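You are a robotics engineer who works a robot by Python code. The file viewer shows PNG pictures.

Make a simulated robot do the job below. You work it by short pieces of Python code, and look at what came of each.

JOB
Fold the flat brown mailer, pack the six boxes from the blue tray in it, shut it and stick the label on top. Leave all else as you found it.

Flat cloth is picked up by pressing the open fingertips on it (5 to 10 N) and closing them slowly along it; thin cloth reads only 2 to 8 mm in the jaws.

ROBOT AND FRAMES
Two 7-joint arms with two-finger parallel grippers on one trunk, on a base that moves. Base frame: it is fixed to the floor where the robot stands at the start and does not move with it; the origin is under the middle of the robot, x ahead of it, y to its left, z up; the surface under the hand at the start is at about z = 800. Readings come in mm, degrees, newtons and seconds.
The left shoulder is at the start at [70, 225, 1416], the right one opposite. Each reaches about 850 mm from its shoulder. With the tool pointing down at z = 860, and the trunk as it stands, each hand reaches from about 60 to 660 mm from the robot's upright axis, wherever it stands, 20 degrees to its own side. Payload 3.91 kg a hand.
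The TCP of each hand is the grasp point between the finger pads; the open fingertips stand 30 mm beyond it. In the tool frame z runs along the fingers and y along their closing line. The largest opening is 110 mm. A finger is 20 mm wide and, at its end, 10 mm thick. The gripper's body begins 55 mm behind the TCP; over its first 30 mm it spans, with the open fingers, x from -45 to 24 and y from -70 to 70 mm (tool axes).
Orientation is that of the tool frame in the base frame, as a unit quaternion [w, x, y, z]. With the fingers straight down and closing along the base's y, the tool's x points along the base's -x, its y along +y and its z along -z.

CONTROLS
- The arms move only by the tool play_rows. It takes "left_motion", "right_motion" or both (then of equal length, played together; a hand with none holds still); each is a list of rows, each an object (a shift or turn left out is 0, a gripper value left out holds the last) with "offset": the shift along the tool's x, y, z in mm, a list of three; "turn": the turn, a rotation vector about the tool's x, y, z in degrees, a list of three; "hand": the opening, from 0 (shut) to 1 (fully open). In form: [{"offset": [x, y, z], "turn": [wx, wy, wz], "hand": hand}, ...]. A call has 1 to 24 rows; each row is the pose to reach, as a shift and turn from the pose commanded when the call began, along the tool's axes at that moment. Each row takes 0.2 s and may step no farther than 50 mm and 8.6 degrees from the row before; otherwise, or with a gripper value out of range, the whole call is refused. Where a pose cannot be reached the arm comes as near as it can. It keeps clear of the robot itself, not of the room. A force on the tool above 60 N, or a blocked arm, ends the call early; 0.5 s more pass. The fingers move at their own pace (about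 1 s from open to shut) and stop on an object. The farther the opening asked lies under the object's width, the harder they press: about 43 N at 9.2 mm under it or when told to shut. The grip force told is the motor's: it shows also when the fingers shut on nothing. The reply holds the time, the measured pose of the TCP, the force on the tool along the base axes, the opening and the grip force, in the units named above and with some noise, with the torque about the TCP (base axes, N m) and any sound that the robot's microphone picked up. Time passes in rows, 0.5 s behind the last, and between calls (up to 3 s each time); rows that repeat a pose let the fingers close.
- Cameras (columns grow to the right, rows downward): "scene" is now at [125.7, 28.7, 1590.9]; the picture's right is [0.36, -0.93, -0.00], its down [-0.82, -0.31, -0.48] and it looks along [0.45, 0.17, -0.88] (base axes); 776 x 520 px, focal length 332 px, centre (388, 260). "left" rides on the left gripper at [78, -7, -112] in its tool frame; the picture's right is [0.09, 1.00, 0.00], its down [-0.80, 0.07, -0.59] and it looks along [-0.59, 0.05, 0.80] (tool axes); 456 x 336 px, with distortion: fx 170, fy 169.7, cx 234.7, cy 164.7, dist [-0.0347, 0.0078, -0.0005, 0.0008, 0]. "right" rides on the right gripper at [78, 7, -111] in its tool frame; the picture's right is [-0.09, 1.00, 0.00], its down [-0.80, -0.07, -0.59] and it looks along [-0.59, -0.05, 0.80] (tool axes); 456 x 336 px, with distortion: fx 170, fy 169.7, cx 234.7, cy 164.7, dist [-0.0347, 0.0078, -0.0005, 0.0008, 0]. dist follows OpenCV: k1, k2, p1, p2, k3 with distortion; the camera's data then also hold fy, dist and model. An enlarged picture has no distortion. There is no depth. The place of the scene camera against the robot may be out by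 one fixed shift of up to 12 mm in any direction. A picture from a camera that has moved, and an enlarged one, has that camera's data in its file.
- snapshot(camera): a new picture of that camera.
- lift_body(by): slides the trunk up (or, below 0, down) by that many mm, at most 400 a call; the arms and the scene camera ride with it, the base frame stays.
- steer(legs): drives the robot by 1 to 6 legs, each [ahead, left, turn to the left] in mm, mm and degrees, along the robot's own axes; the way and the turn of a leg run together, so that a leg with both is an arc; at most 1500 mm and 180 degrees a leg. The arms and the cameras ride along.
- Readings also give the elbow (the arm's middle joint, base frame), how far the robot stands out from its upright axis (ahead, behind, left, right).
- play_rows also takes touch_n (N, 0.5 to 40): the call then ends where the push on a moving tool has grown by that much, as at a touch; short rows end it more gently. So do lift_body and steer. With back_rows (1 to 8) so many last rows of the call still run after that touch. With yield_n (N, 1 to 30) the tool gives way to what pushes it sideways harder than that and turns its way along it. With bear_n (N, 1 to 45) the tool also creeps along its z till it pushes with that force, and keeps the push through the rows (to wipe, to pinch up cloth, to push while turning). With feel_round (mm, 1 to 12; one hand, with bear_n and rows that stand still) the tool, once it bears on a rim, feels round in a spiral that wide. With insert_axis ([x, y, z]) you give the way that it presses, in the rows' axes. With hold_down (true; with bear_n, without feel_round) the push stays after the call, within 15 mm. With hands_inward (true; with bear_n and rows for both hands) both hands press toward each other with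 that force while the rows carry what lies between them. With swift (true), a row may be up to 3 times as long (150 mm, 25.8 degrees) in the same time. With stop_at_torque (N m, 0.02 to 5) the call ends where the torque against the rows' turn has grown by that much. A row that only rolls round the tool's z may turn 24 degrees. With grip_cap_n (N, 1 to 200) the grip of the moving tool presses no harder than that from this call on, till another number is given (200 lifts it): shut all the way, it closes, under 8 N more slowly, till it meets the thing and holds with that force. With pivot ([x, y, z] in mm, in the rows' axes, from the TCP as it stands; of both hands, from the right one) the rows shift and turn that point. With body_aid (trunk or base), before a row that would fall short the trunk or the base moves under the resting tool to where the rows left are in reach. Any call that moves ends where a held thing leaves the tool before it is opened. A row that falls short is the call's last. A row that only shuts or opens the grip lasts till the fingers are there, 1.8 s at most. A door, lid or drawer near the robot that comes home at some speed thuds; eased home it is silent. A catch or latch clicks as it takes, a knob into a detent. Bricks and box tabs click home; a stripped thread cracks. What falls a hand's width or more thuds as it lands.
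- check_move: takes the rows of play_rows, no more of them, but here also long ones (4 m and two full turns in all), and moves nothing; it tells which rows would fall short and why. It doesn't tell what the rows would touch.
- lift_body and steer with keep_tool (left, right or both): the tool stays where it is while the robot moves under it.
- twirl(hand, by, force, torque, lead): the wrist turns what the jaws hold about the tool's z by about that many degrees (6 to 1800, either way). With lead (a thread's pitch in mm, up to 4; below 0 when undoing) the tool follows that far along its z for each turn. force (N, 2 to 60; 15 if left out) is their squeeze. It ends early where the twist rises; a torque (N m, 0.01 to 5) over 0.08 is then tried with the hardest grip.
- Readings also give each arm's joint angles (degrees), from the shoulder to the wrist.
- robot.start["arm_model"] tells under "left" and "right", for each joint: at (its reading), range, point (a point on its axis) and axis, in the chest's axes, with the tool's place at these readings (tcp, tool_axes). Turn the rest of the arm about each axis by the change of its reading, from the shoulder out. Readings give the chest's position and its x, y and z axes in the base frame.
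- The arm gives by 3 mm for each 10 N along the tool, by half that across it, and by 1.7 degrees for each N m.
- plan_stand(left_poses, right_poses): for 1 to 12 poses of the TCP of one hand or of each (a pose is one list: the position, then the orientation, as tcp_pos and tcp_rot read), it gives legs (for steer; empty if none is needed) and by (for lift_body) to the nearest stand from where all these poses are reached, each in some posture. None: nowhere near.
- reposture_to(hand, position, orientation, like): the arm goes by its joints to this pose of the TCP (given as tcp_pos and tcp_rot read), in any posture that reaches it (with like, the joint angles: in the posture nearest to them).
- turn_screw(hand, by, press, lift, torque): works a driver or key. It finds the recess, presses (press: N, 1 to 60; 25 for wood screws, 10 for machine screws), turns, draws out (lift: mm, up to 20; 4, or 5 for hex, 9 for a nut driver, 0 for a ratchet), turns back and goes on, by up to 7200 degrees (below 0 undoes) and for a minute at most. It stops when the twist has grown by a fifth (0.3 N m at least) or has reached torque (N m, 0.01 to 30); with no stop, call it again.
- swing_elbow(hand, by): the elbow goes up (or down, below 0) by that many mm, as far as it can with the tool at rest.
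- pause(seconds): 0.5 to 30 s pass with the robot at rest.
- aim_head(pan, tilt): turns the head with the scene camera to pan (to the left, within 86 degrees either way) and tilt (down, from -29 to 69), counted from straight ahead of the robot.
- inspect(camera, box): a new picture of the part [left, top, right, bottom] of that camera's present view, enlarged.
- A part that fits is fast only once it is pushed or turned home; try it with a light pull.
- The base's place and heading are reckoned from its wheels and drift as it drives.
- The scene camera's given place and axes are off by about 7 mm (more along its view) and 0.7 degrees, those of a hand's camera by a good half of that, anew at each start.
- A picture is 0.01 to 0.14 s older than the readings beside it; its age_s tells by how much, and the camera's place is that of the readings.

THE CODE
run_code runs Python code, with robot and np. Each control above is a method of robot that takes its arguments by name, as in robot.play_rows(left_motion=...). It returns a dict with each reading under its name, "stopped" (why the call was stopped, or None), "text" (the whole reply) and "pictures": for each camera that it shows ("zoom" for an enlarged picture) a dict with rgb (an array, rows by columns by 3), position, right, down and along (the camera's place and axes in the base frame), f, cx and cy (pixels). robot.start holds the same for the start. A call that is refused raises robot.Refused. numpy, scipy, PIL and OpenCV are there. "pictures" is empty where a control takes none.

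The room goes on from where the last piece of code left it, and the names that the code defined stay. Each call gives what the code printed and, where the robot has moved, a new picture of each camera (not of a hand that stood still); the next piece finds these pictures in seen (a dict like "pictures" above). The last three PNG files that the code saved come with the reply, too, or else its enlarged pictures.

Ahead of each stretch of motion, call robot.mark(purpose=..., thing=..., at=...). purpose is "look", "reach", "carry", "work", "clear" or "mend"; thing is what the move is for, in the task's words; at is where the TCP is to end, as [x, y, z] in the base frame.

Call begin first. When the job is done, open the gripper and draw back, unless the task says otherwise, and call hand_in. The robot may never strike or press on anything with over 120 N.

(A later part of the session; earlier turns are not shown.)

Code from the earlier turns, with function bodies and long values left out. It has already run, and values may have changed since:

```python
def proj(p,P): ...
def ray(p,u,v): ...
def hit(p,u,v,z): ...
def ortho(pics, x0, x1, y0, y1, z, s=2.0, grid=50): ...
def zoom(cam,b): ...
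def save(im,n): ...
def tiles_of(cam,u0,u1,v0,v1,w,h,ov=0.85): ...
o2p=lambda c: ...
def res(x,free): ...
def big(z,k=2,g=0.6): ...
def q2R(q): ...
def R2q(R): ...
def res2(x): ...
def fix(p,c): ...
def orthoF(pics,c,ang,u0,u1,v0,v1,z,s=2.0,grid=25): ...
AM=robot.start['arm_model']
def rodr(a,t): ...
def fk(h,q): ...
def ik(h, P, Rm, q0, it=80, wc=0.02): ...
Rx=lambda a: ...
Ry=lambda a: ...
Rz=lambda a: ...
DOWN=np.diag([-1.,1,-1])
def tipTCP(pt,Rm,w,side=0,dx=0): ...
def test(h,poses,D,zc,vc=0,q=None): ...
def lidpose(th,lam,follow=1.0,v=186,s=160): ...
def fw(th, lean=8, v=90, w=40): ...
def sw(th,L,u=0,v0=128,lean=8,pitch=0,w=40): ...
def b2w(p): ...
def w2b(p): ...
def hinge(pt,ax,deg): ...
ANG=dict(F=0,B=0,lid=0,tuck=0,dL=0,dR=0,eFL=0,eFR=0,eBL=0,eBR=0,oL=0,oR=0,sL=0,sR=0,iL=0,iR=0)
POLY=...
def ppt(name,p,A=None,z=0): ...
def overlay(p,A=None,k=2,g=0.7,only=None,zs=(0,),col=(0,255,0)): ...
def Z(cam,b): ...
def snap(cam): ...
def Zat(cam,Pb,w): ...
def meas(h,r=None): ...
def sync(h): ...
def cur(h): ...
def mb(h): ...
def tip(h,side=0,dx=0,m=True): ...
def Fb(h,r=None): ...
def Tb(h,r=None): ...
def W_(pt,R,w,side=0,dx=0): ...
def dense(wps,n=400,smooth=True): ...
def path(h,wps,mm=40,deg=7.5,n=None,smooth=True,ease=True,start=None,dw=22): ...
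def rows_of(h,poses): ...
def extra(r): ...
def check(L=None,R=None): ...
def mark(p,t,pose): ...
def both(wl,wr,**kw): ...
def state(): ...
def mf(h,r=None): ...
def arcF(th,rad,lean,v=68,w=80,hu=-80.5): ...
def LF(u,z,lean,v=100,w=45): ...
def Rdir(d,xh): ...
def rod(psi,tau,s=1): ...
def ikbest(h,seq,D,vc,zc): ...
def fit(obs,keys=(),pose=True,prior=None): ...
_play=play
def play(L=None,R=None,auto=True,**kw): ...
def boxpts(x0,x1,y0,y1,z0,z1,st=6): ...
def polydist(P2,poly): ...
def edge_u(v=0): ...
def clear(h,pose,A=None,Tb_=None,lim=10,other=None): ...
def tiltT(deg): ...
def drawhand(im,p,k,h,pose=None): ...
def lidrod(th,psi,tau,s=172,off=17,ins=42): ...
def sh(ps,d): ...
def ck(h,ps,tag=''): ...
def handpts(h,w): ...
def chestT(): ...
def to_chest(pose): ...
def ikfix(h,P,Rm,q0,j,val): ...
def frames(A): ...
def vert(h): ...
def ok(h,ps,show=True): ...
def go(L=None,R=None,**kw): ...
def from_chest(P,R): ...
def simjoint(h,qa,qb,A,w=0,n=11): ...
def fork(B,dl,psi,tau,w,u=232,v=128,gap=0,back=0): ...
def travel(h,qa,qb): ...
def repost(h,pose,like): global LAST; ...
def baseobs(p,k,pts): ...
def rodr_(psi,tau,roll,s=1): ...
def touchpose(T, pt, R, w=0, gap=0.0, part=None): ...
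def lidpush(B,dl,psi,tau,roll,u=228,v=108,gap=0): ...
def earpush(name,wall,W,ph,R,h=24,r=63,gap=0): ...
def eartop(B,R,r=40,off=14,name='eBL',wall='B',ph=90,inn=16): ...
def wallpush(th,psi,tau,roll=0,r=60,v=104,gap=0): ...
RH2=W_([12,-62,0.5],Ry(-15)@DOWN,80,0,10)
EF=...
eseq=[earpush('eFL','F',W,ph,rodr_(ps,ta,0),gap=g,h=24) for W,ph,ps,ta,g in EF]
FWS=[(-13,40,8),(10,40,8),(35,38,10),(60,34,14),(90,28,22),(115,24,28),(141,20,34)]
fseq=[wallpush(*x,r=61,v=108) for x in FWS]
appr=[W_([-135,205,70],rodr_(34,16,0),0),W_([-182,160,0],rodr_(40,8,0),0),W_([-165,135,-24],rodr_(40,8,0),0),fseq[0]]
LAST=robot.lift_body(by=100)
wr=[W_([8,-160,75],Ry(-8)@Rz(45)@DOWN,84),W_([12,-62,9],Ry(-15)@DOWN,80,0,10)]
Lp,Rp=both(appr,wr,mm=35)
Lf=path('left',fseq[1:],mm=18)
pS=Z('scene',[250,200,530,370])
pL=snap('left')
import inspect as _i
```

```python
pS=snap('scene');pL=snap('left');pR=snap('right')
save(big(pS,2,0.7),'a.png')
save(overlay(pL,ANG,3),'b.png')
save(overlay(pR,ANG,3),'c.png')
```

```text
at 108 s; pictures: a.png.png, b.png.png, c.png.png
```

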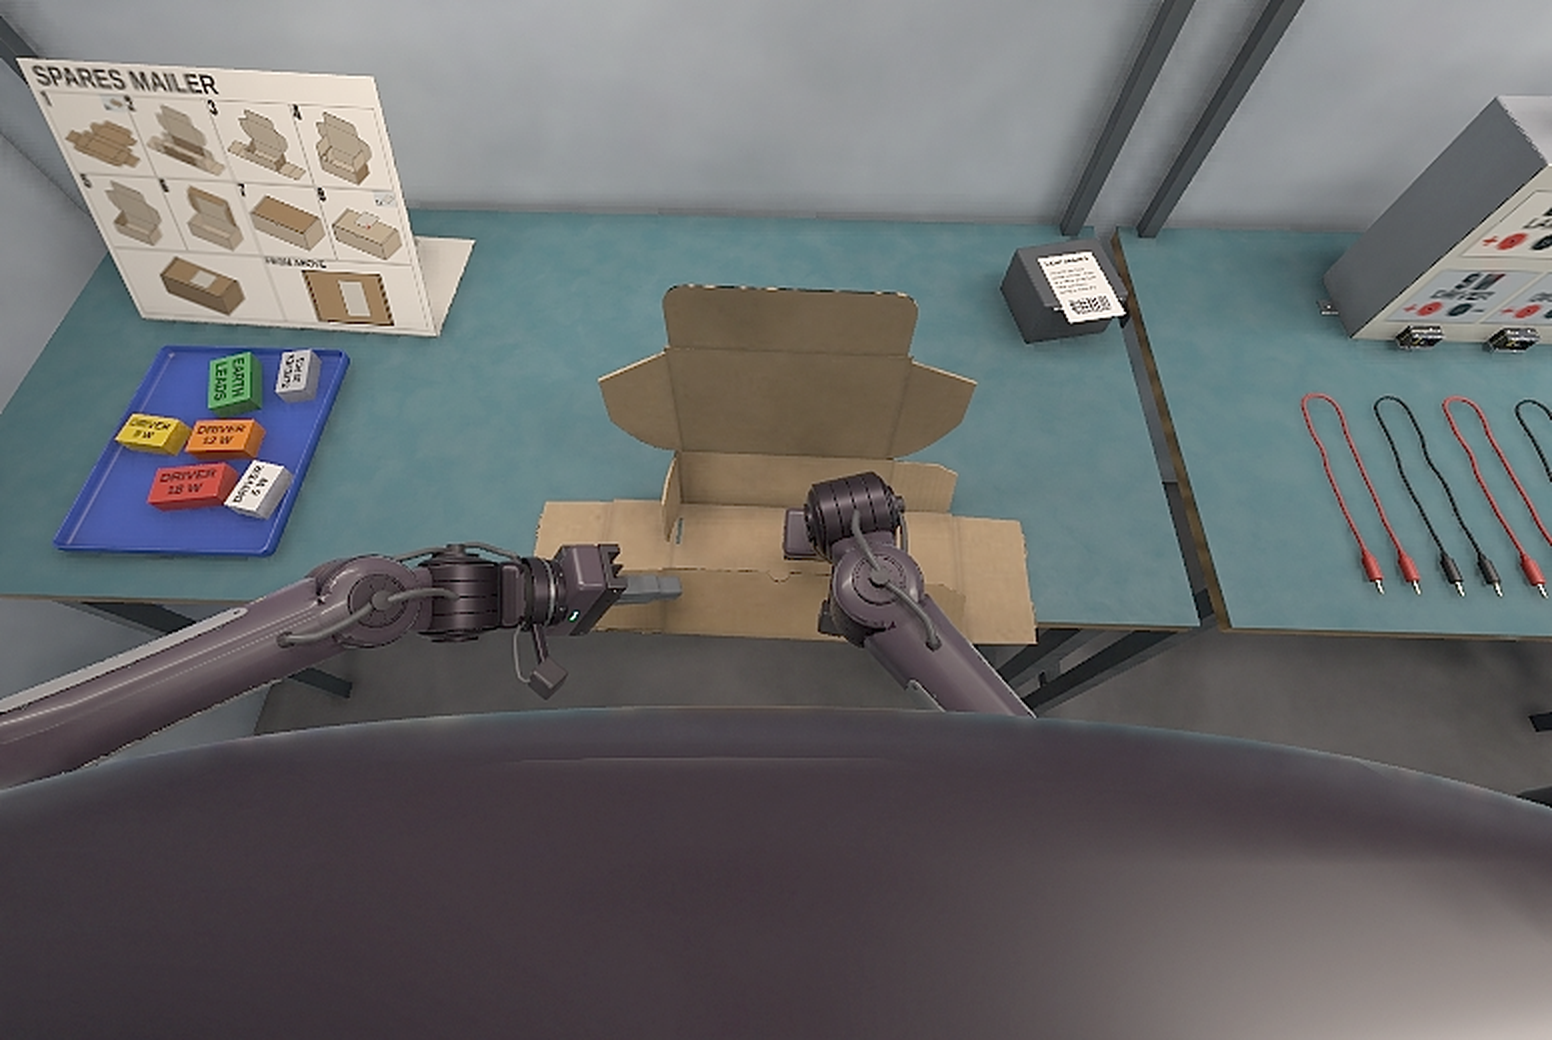

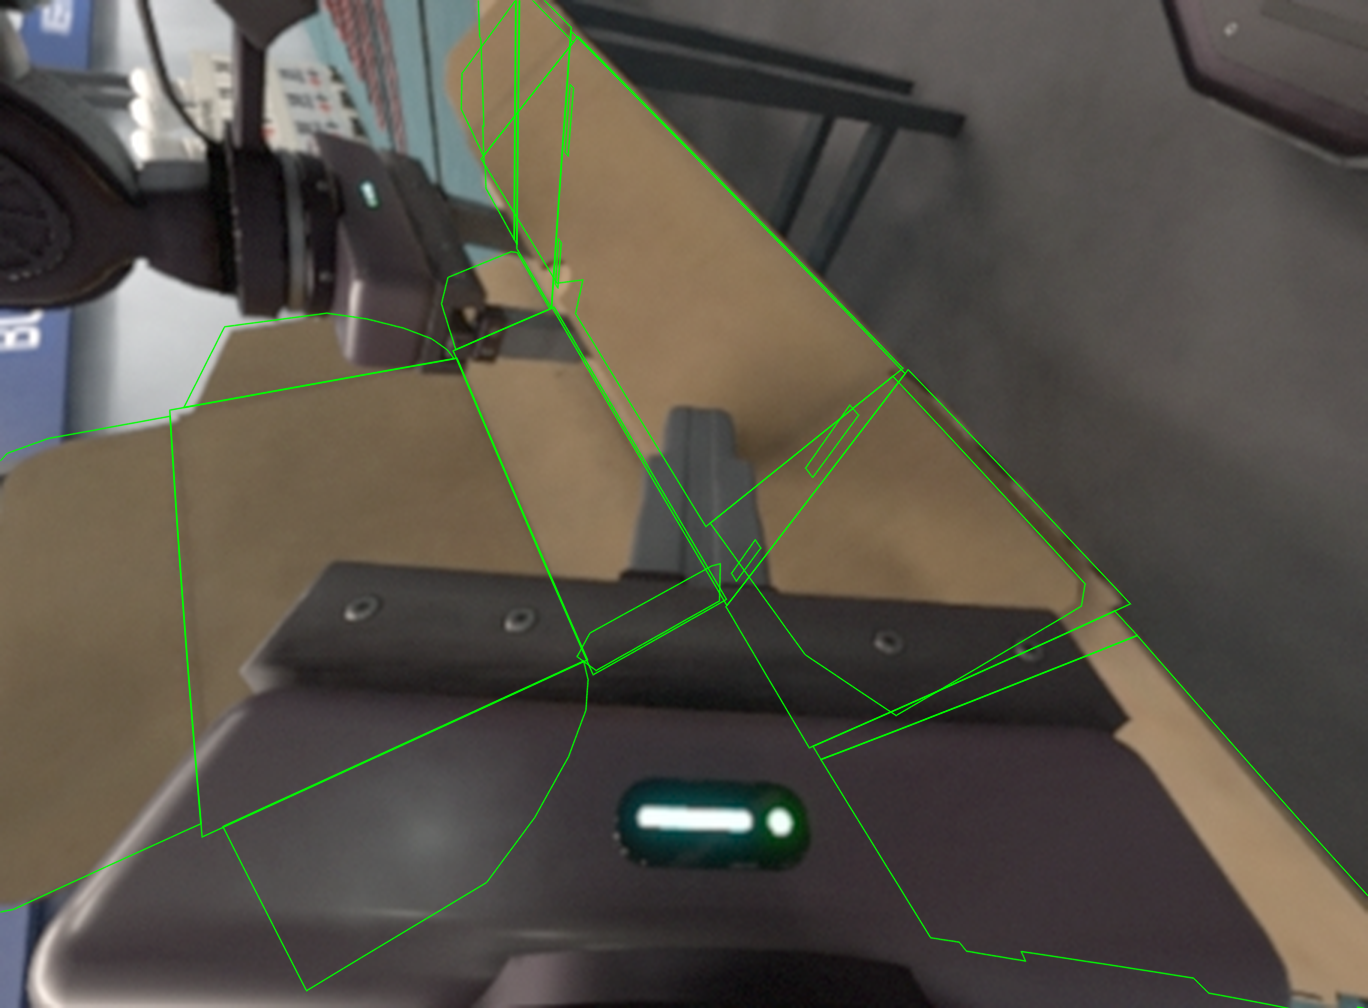

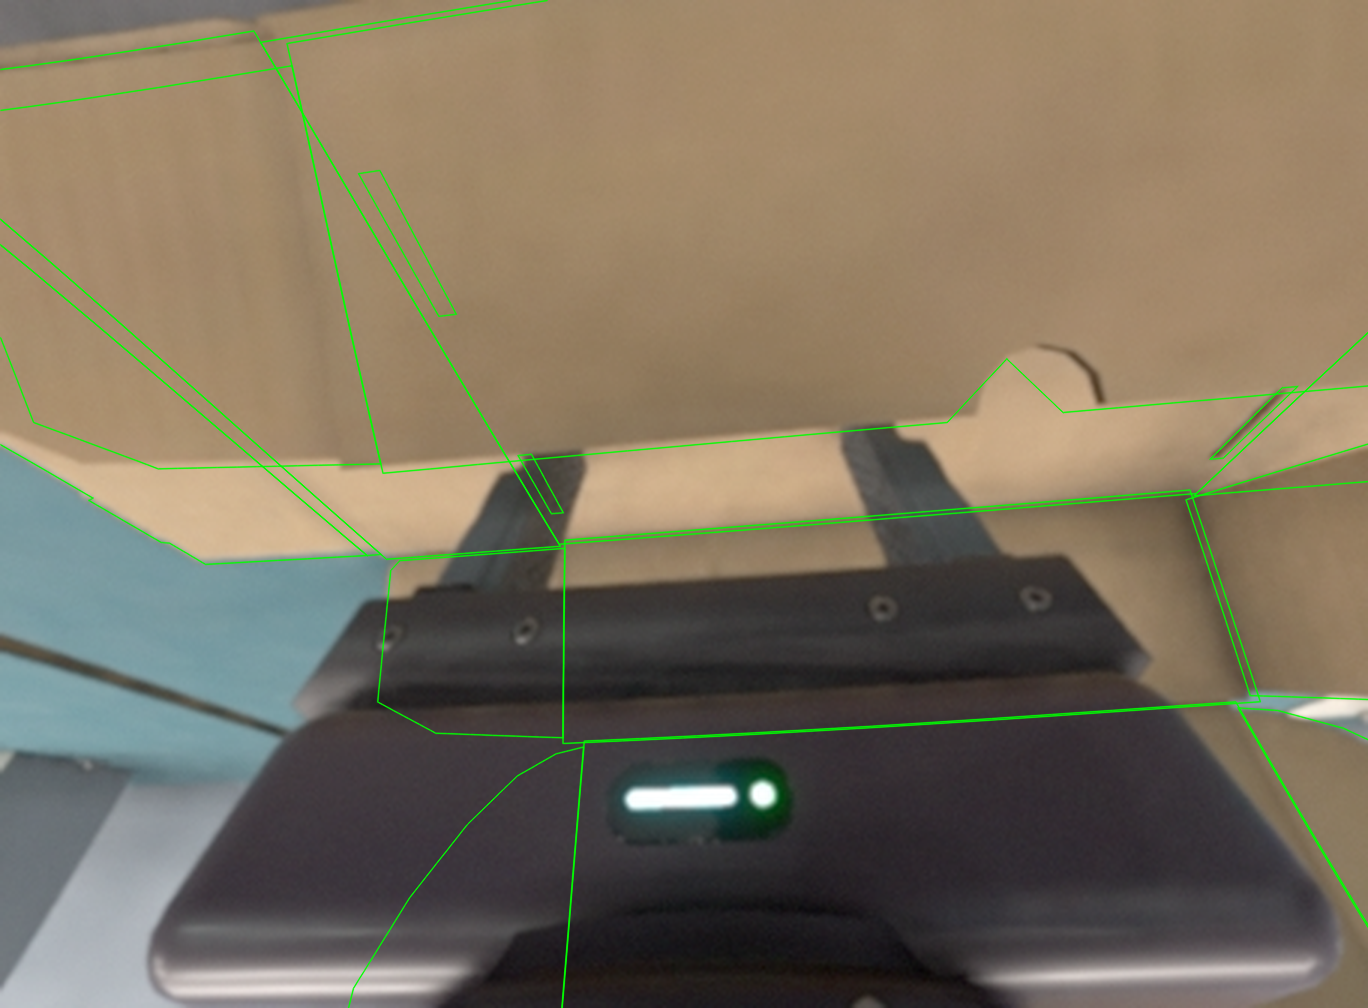

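```python
RHp=(mb('right')[0],mb('right')[1],81)
rel=[wallpush(112,17,28,r=58,v=112),wallpush(88,12,28,r=48,v=130,gap=1),wallpush(70,8,30,r=34,v=165,gap=5),earpush('eFL','F',68,-2,rodr_(5,30,0),h=24,gap=9)]
Lp=path('left',rel,mm=22,deg=6)
print(len(Lp),ok('left',Lp))
for p_ in Lp:
    print((p_[0]+p_[1][:,2]*30).round(0),clear('left',p_,dict(ANG,F=70),lim=10,other=RHp))
```

```text
8 True
[-51. 108.  51.] body/eFL:-1 hands:110
[-69. 111.  57.] body/eFL:2 hands:119
[-86. 120.  53.] f+/F:-1 f+/eFL:-1 f-/F:3 f-/eFL:2 body/eFL:9 hands:133
[-98. 132.  44.] f+/F:6 f+/eFL:-1 f-/F:1 f-/eFL:-1 hands:150
[-106.  147.   35.] f+/eFL:-1 f-/eFL:-1 hands:168
[-111.  163.   25.] f+/eFL:6 f-/eFL:1 hands:186
[-113.  180.   16.] f-/eFL:6 hands:203
[-114.  188.   11.] f-/eFL:8 hands:211
at 108 s; pictures: scene
```

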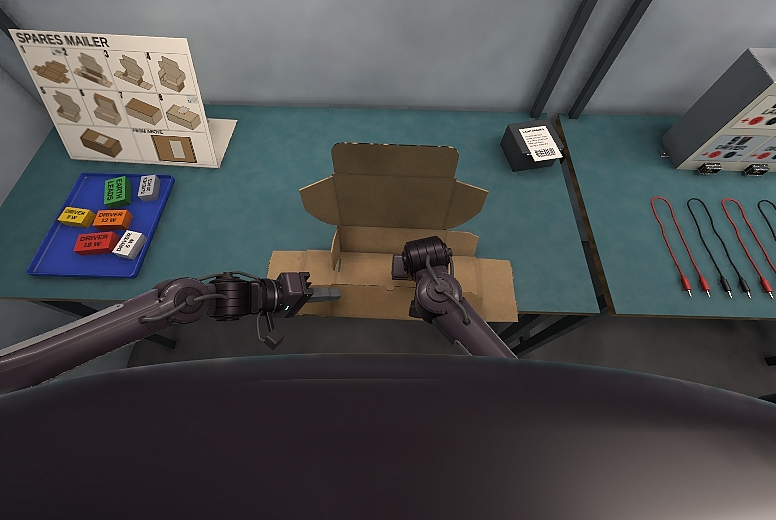

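```python
mark('reach','front left ear of the mailer',Lp[-1])
go(Lp)
ANG['F']=70
pL=snap('left');pR=snap('right')
save(overlay(pL,ANG,3),'b')
save(overlay(pR,ANG,3),'c')
zs_=Z('scene',[260,200,520,374])
save(overlay(zs_,ANG,2),'a')
```

```text
>> left joints allow a turn about the tool's z of: [300.0, -100.0]
left tcp [-117.3  214.8   24.5] tip [-114.9  189.     9.5] dev [-1.   1.1 -1.7] [ 0.1 -0.5 -0. ] w 0.0 g 33.1 F [-0.5 -0.3  0.4] T [-0.    0.04  0.  ] q [9, 64, -60, 87, -33, 36, 96]
right tcp [ 14.8 -59.7  31.2] tip [ 22.9 -59.8   2.3] dev [-0.1  1.1 -0.2] [-0.2 -0.  -0.4] w 81.1 g 1.1 F [-4.6 -3.3 32.8] T [-0.43  0.21 -0.16] q [-3, 7, -36, 95, 24, -75, 16]
  chest [-409.7   -6.9  542.8] t 110.9
at 111 s; pictures: scene, left, b.png, c.png, a.png
```

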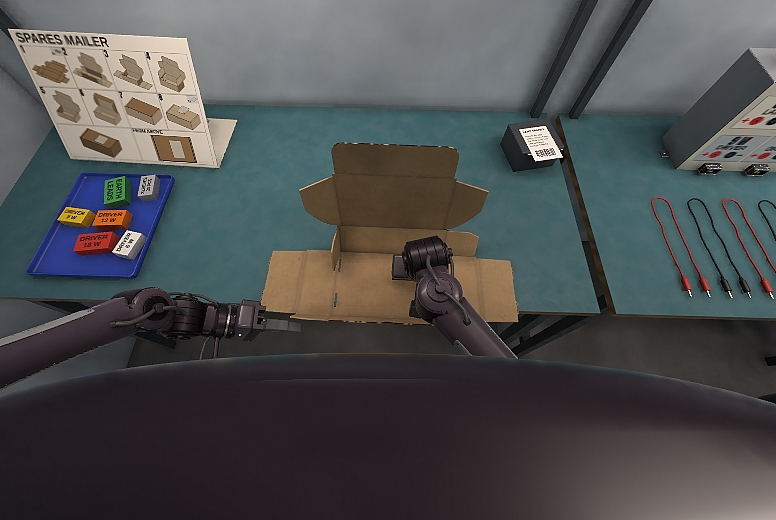

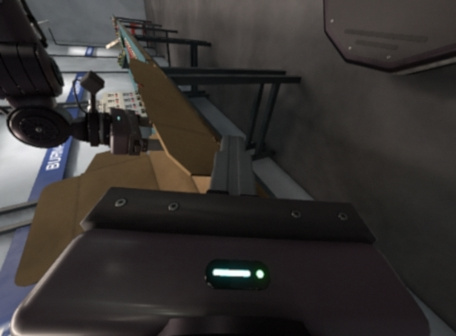

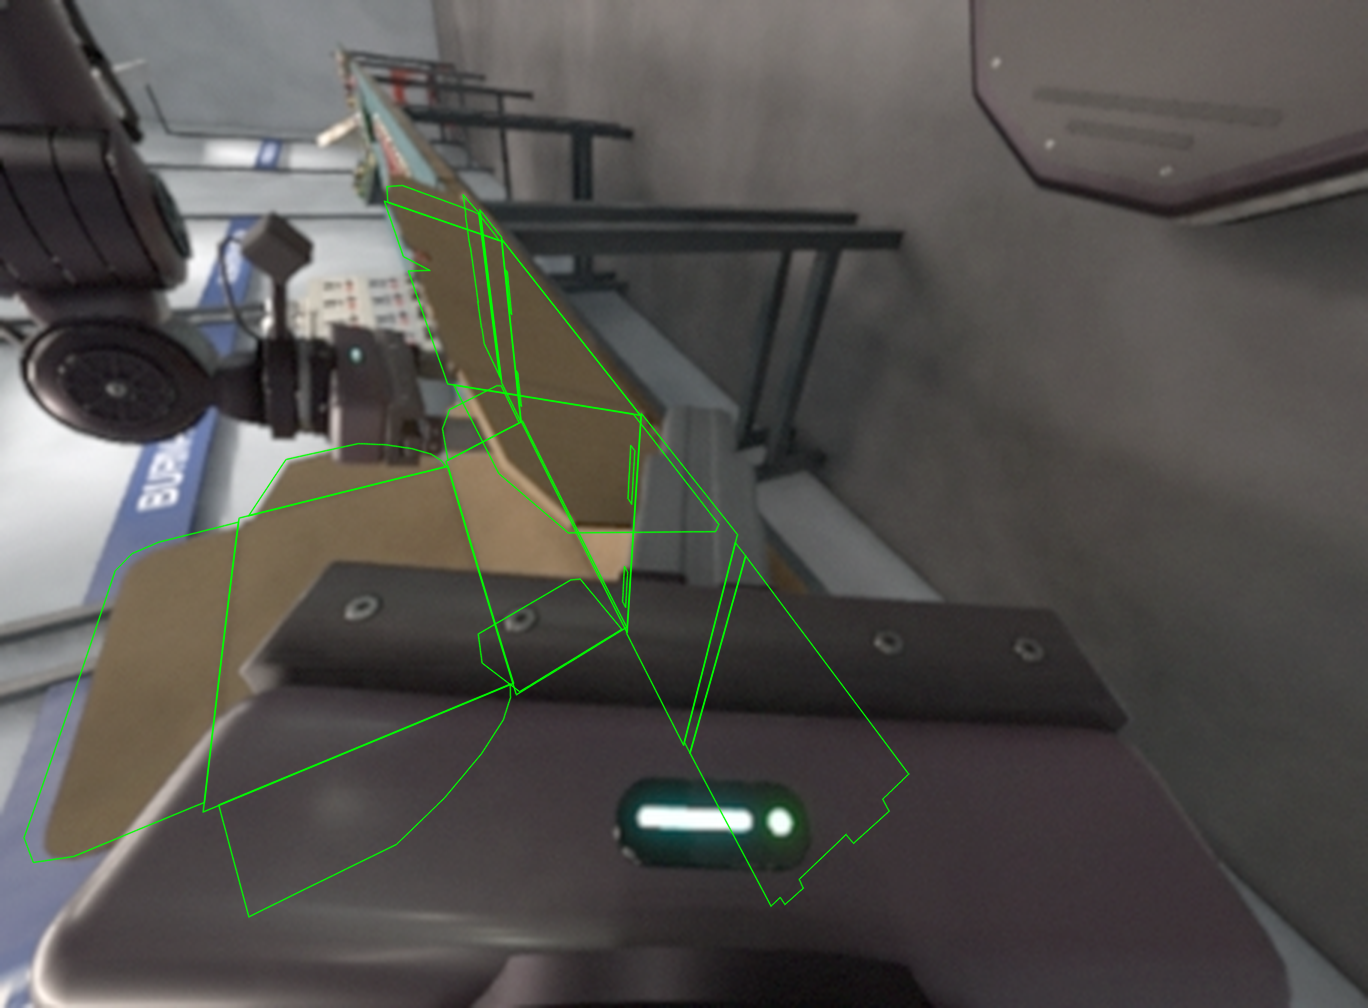

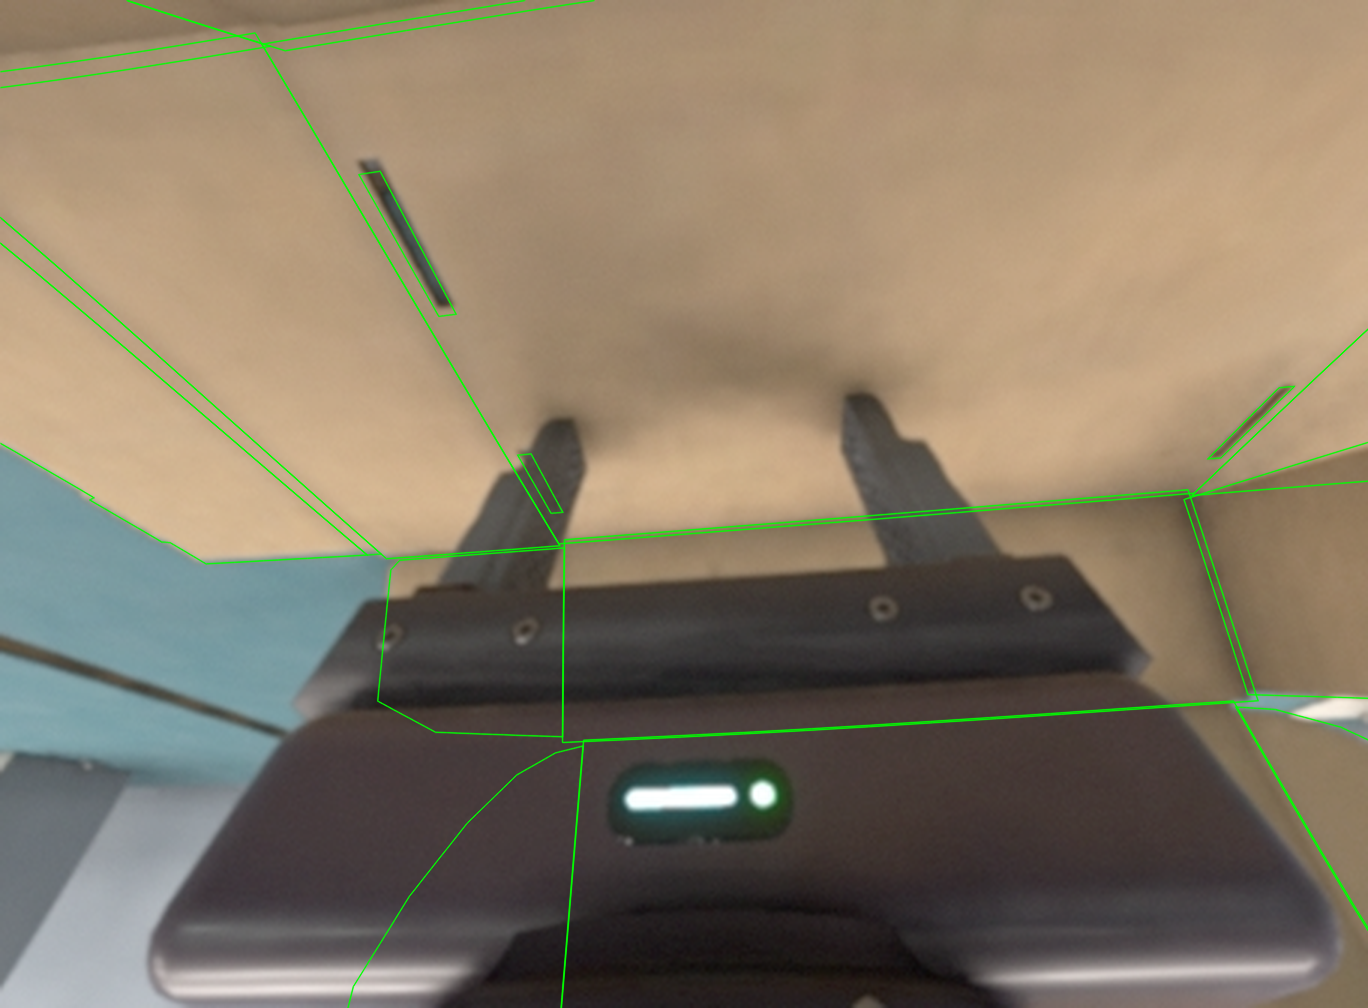

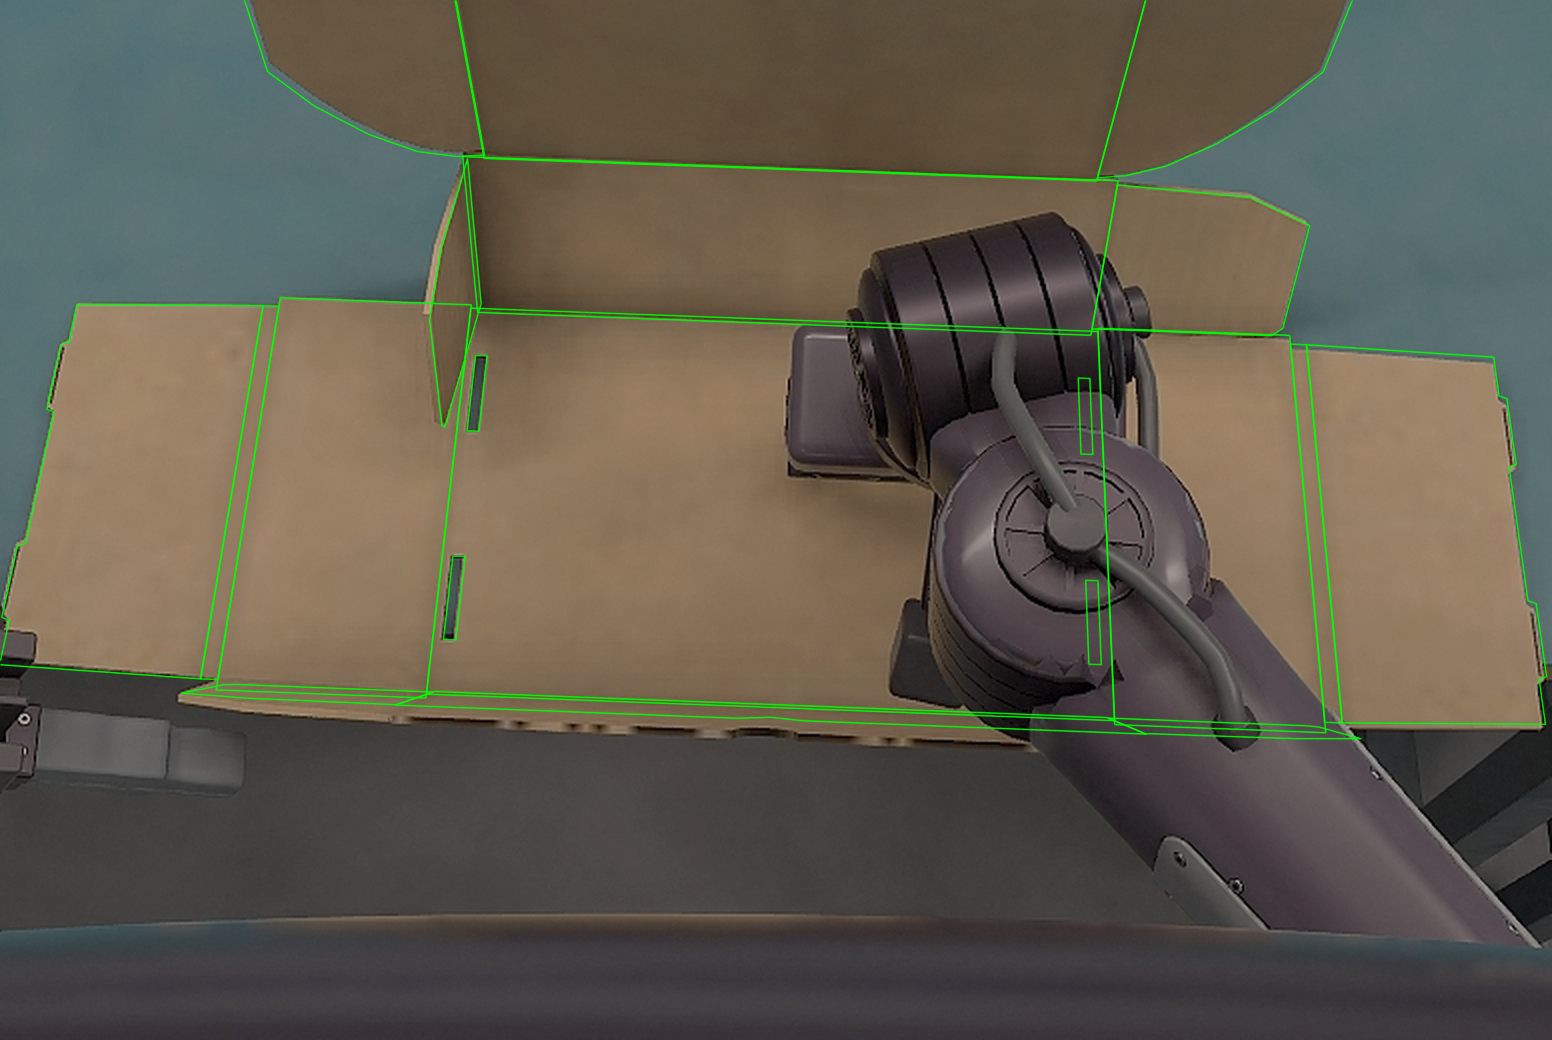

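```python
ANG['F']=66
EF2=[(76,2,5,30,26),(82,22,5,30,25),(82,45,3,30,24),(80,70,0,30,22),(77,95,-5,30,20),(75,120,-10,30,19),(73,145,-14,30,19),(72,162,-16,30,19)]
es=[earpush('eFL','F',W,ph,rodr_(ps,ta,0),h=h) for W,ph,ps,ta,h in EF2]
for (W,ph,ps,ta,h),p_ in zip(EF2,es):
    print(W,ph,(p_[0]+p_[1][:,2]*30).round(0),clear('left',p_,dict(ANG,F=W,eFL=ph),lim=10,other=RHp))
Lp=path('left',es,mm=16,deg=6);print(len(Lp),ok('left',Lp))
for p_ in Lp[:5]:print((p_[0]+p_[1][:,2]*30).round(0),clear('left',p_,dict(ANG,F=120),lim=10))
for ph in (145,162,170):
    print(ph,clear('left',es[-1],dict(ANG,F=66,eFL=ph),lim=15))
```

```text
76 2 [-99. 189.  21.] f+/eFL:2 f-/eFL:-1 hands:205
82 22 [-74. 189.  25.] f+/eFL:3 f-/eFL:0 hands:198
82 45 [-50. 179.  27.] f+/eFL:5 f-/eFL:-0 hands:184
80 70 [-30. 157.  30.] f+/eFL:5 f-/eFL:0 hands:158
77 95 [-24. 127.  32.] f+/eFL:5 f-/eFL:-0 hands:127
75 120 [-30. 101.  32.] f+/eFL:4 f-/eFL:0 hands:102
73 145 [-45.  79.  29.] f+/eFL:2 f-/eFL:0 hands:86
72 162 [-60.  69.  25.] f+/eFL:0 f-/eFL:-0 hands:83
14 True
[-109.  189.   15.] 
[-95. 189.  22.] f+/eFL:9
[-80. 189.  24.] f+/eFL:-1 f-/eFL:1
[-64. 187.  26.] f+/eFL:-1 f-/eFL:-1
[-51. 180.  27.] f+/eFL:-1 f-/eFL:-1
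145 f+/eFL:-1 f-/eFL:-1 body/eBL:14
162 f+/eFL:2 f-/eFL:2 body/eBL:14
170 f+/eFL:9 f-/eFL:10 body/eBL:14
at 111 s; pictures: scene
```

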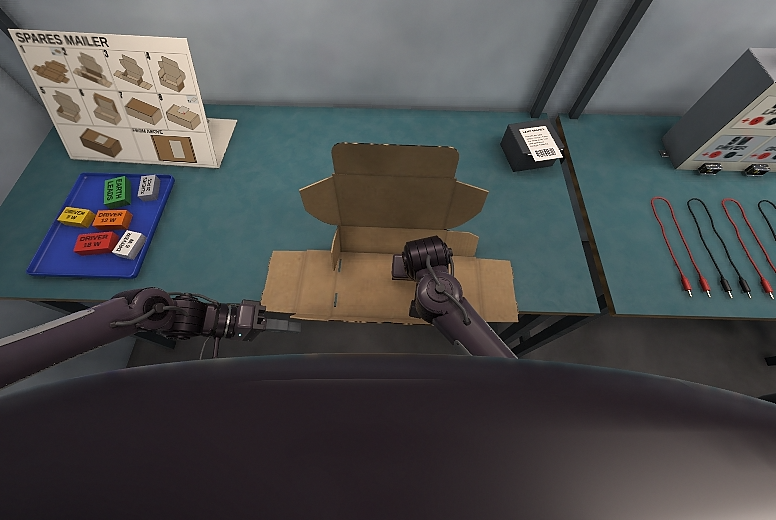

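```python
EF2=[(76,2,5,30,26),(82,22,5,30,25),(82,45,3,30,24),(80,70,0,30,22),(77,95,-5,30,20),(75,120,-10,31,19),(73,145,-15,32,19),(72,163,-19,33,19)]
es=[earpush('eFL','F',W,ph,rodr_(ps,ta,0),h=h) for W,ph,ps,ta,h in EF2]
Lp=path('left',es,mm=16,deg=6)
print(clear('left',es[-1],dict(ANG,F=70,eFL=163),lim=15,other=RHp))
mark('work','front left ear of the mailer',Lp[-1])
go(Lp)
ANG['F']=70;ANG['eFL']=162
pL=snap('left');pR=snap('right')
save(overlay(pL,ANG,3),'b')
zs_=Z('scene',[260,200,520,374])
save(overlay(zs_,ANG,2),'a')
```

```text
f+/eFL:1 f-/eFL:1 body/eBL:10 hands:82
  >> left joints allow a turn about the tool's z of: [310.0, -100.0]
left tcp [-50.9  92.2  41. ] tip [-59.1  68.4  24.6] dev [ 1.9  0.1 -0.5] [0.1 0.1 0.1] w 0.0 g 33.3 F [-0.5  0.2  0.9] T [-0.02  0.02  0.04] q [39, 40, -75, 73, -58, 28, 89]
right tcp [ 14.9 -59.7  31.2] tip [ 22.9 -59.7   2.3] dev [-0.   1.1 -0.2] [-0.1  0.2 -0.4] w 81.1 g 0.4 F [-5.7 -2.9 31.4] T [-0.42  0.2  -0.15] q [-3, 7, -36, 95, 24, -75, 16]
  chest [-410.2   -7.1  542.8] t 114.2
at 114 s; pictures: scene, left, b.png, a.png
```

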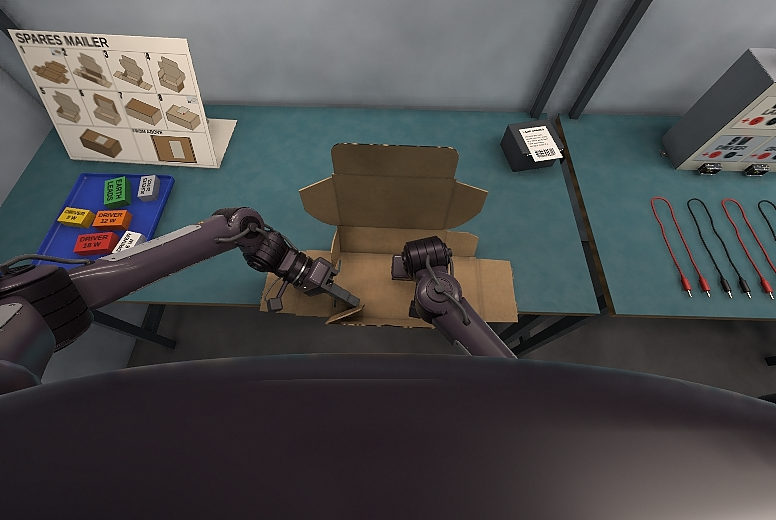

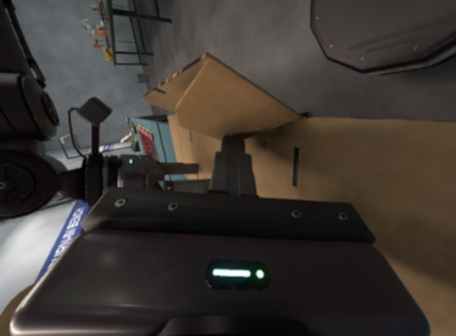

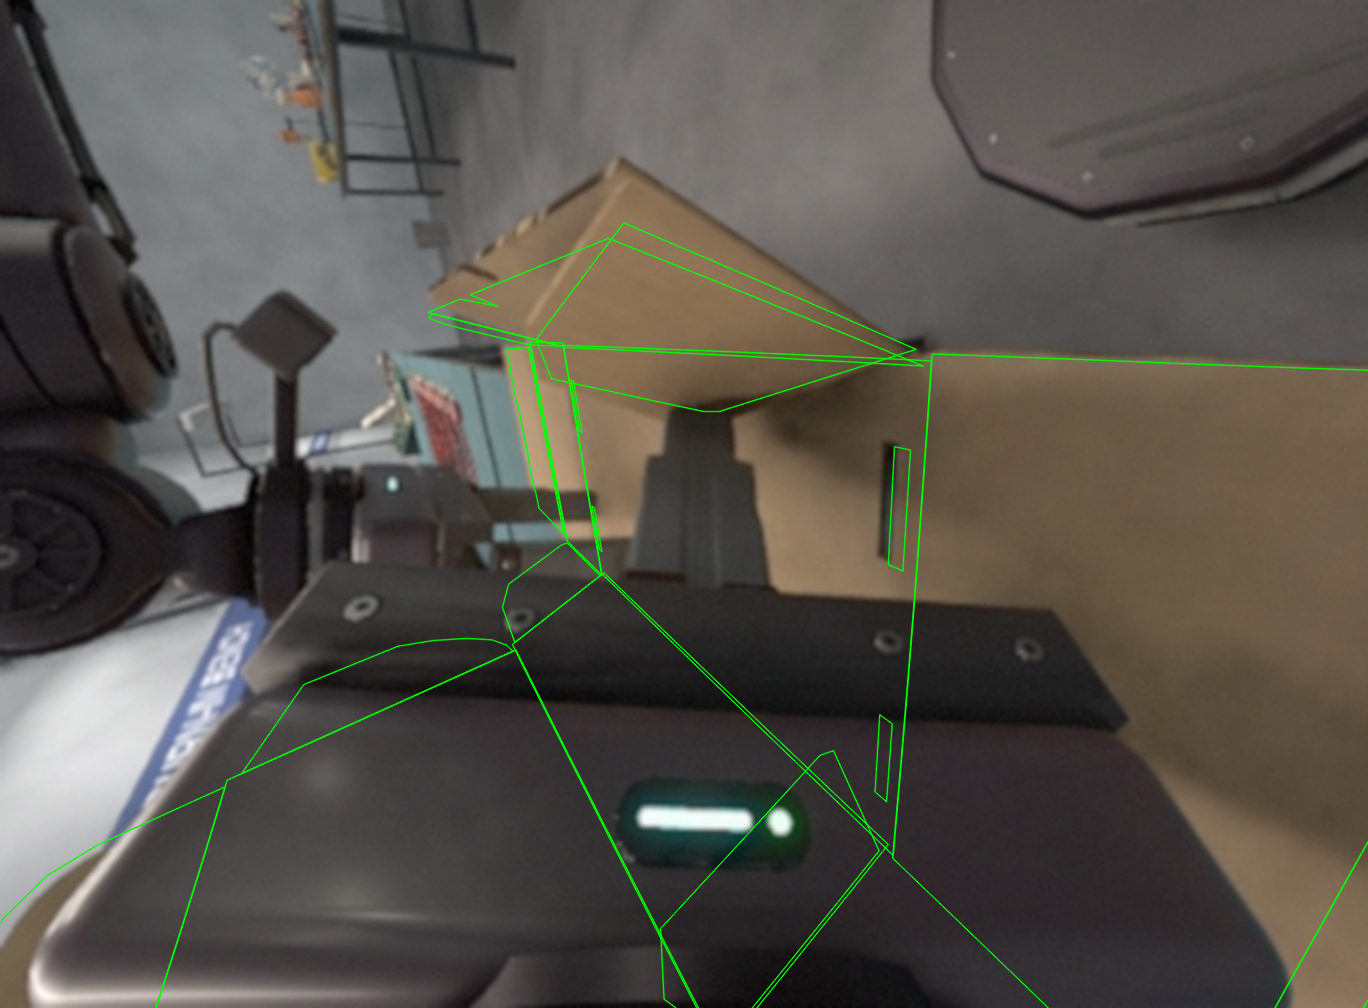

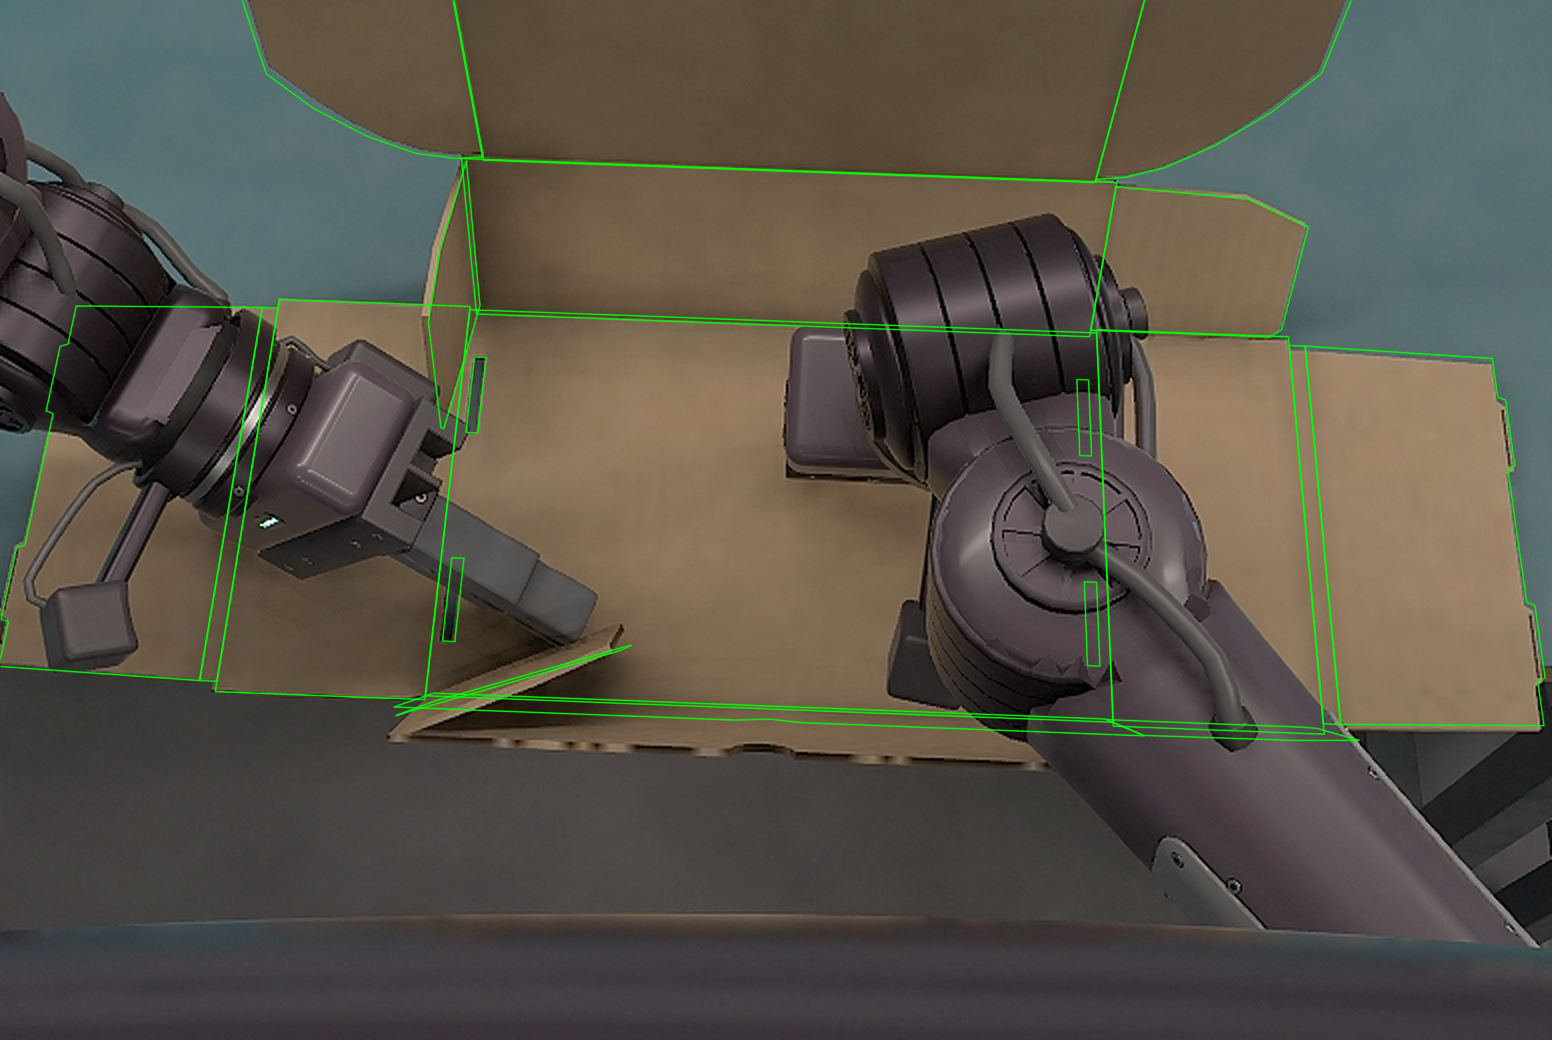

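```python
ob=baseobs(zs_,2,[((390,738),'F',(-160,125.7,-1.5)),((762,745),'F',(-149,0,-1.5)),((621,626),'eFL',(-142,202.7,-1.5))])+baseobs(pL,3,[((620,160),'F',(-160,125.7,-1.5)),((524,326),'eFL',(-154.5,177,-3))])
fit(ob,('F','eFL'),pose=False)
save(overlay(pL,ANG,3),'b')
save(overlay(zs_,ANG,2),'a')
print(AM['left']['range'],AM['right']['range'])
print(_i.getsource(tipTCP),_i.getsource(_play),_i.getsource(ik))
```

```text
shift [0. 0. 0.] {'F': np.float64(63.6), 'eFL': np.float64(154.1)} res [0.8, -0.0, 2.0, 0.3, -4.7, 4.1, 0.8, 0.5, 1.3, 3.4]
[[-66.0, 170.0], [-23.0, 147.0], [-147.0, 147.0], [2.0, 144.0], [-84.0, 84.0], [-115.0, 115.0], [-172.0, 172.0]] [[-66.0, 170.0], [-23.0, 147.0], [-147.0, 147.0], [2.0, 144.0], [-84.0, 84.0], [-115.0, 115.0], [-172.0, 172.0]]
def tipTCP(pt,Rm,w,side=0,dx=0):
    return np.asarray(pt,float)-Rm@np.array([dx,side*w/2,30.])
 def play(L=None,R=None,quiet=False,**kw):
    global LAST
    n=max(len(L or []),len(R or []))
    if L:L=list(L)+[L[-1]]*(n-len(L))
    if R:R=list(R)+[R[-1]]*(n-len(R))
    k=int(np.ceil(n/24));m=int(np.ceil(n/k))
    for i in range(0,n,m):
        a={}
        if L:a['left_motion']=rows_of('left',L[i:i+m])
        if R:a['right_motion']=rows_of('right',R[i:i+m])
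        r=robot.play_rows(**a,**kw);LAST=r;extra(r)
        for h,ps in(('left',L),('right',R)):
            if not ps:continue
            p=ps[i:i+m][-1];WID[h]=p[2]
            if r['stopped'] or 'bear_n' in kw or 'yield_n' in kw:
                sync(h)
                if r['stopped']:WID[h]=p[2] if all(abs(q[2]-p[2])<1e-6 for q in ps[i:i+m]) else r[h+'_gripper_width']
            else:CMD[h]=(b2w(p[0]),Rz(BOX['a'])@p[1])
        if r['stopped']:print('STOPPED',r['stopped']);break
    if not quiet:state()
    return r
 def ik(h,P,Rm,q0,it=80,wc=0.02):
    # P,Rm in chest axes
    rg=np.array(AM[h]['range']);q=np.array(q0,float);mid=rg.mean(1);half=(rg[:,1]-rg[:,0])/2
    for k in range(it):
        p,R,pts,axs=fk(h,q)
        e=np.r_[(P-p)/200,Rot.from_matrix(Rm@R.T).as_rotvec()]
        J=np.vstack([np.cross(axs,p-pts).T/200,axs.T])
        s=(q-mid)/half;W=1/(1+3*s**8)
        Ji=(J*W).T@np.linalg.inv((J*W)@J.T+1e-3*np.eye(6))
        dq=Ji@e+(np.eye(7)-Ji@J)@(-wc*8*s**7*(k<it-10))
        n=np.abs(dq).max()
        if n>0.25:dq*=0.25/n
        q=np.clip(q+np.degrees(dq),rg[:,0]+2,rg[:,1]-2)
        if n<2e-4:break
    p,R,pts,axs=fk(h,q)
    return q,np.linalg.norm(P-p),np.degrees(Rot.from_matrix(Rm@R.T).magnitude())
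at 114 s; pictures: b.png, a.png
```

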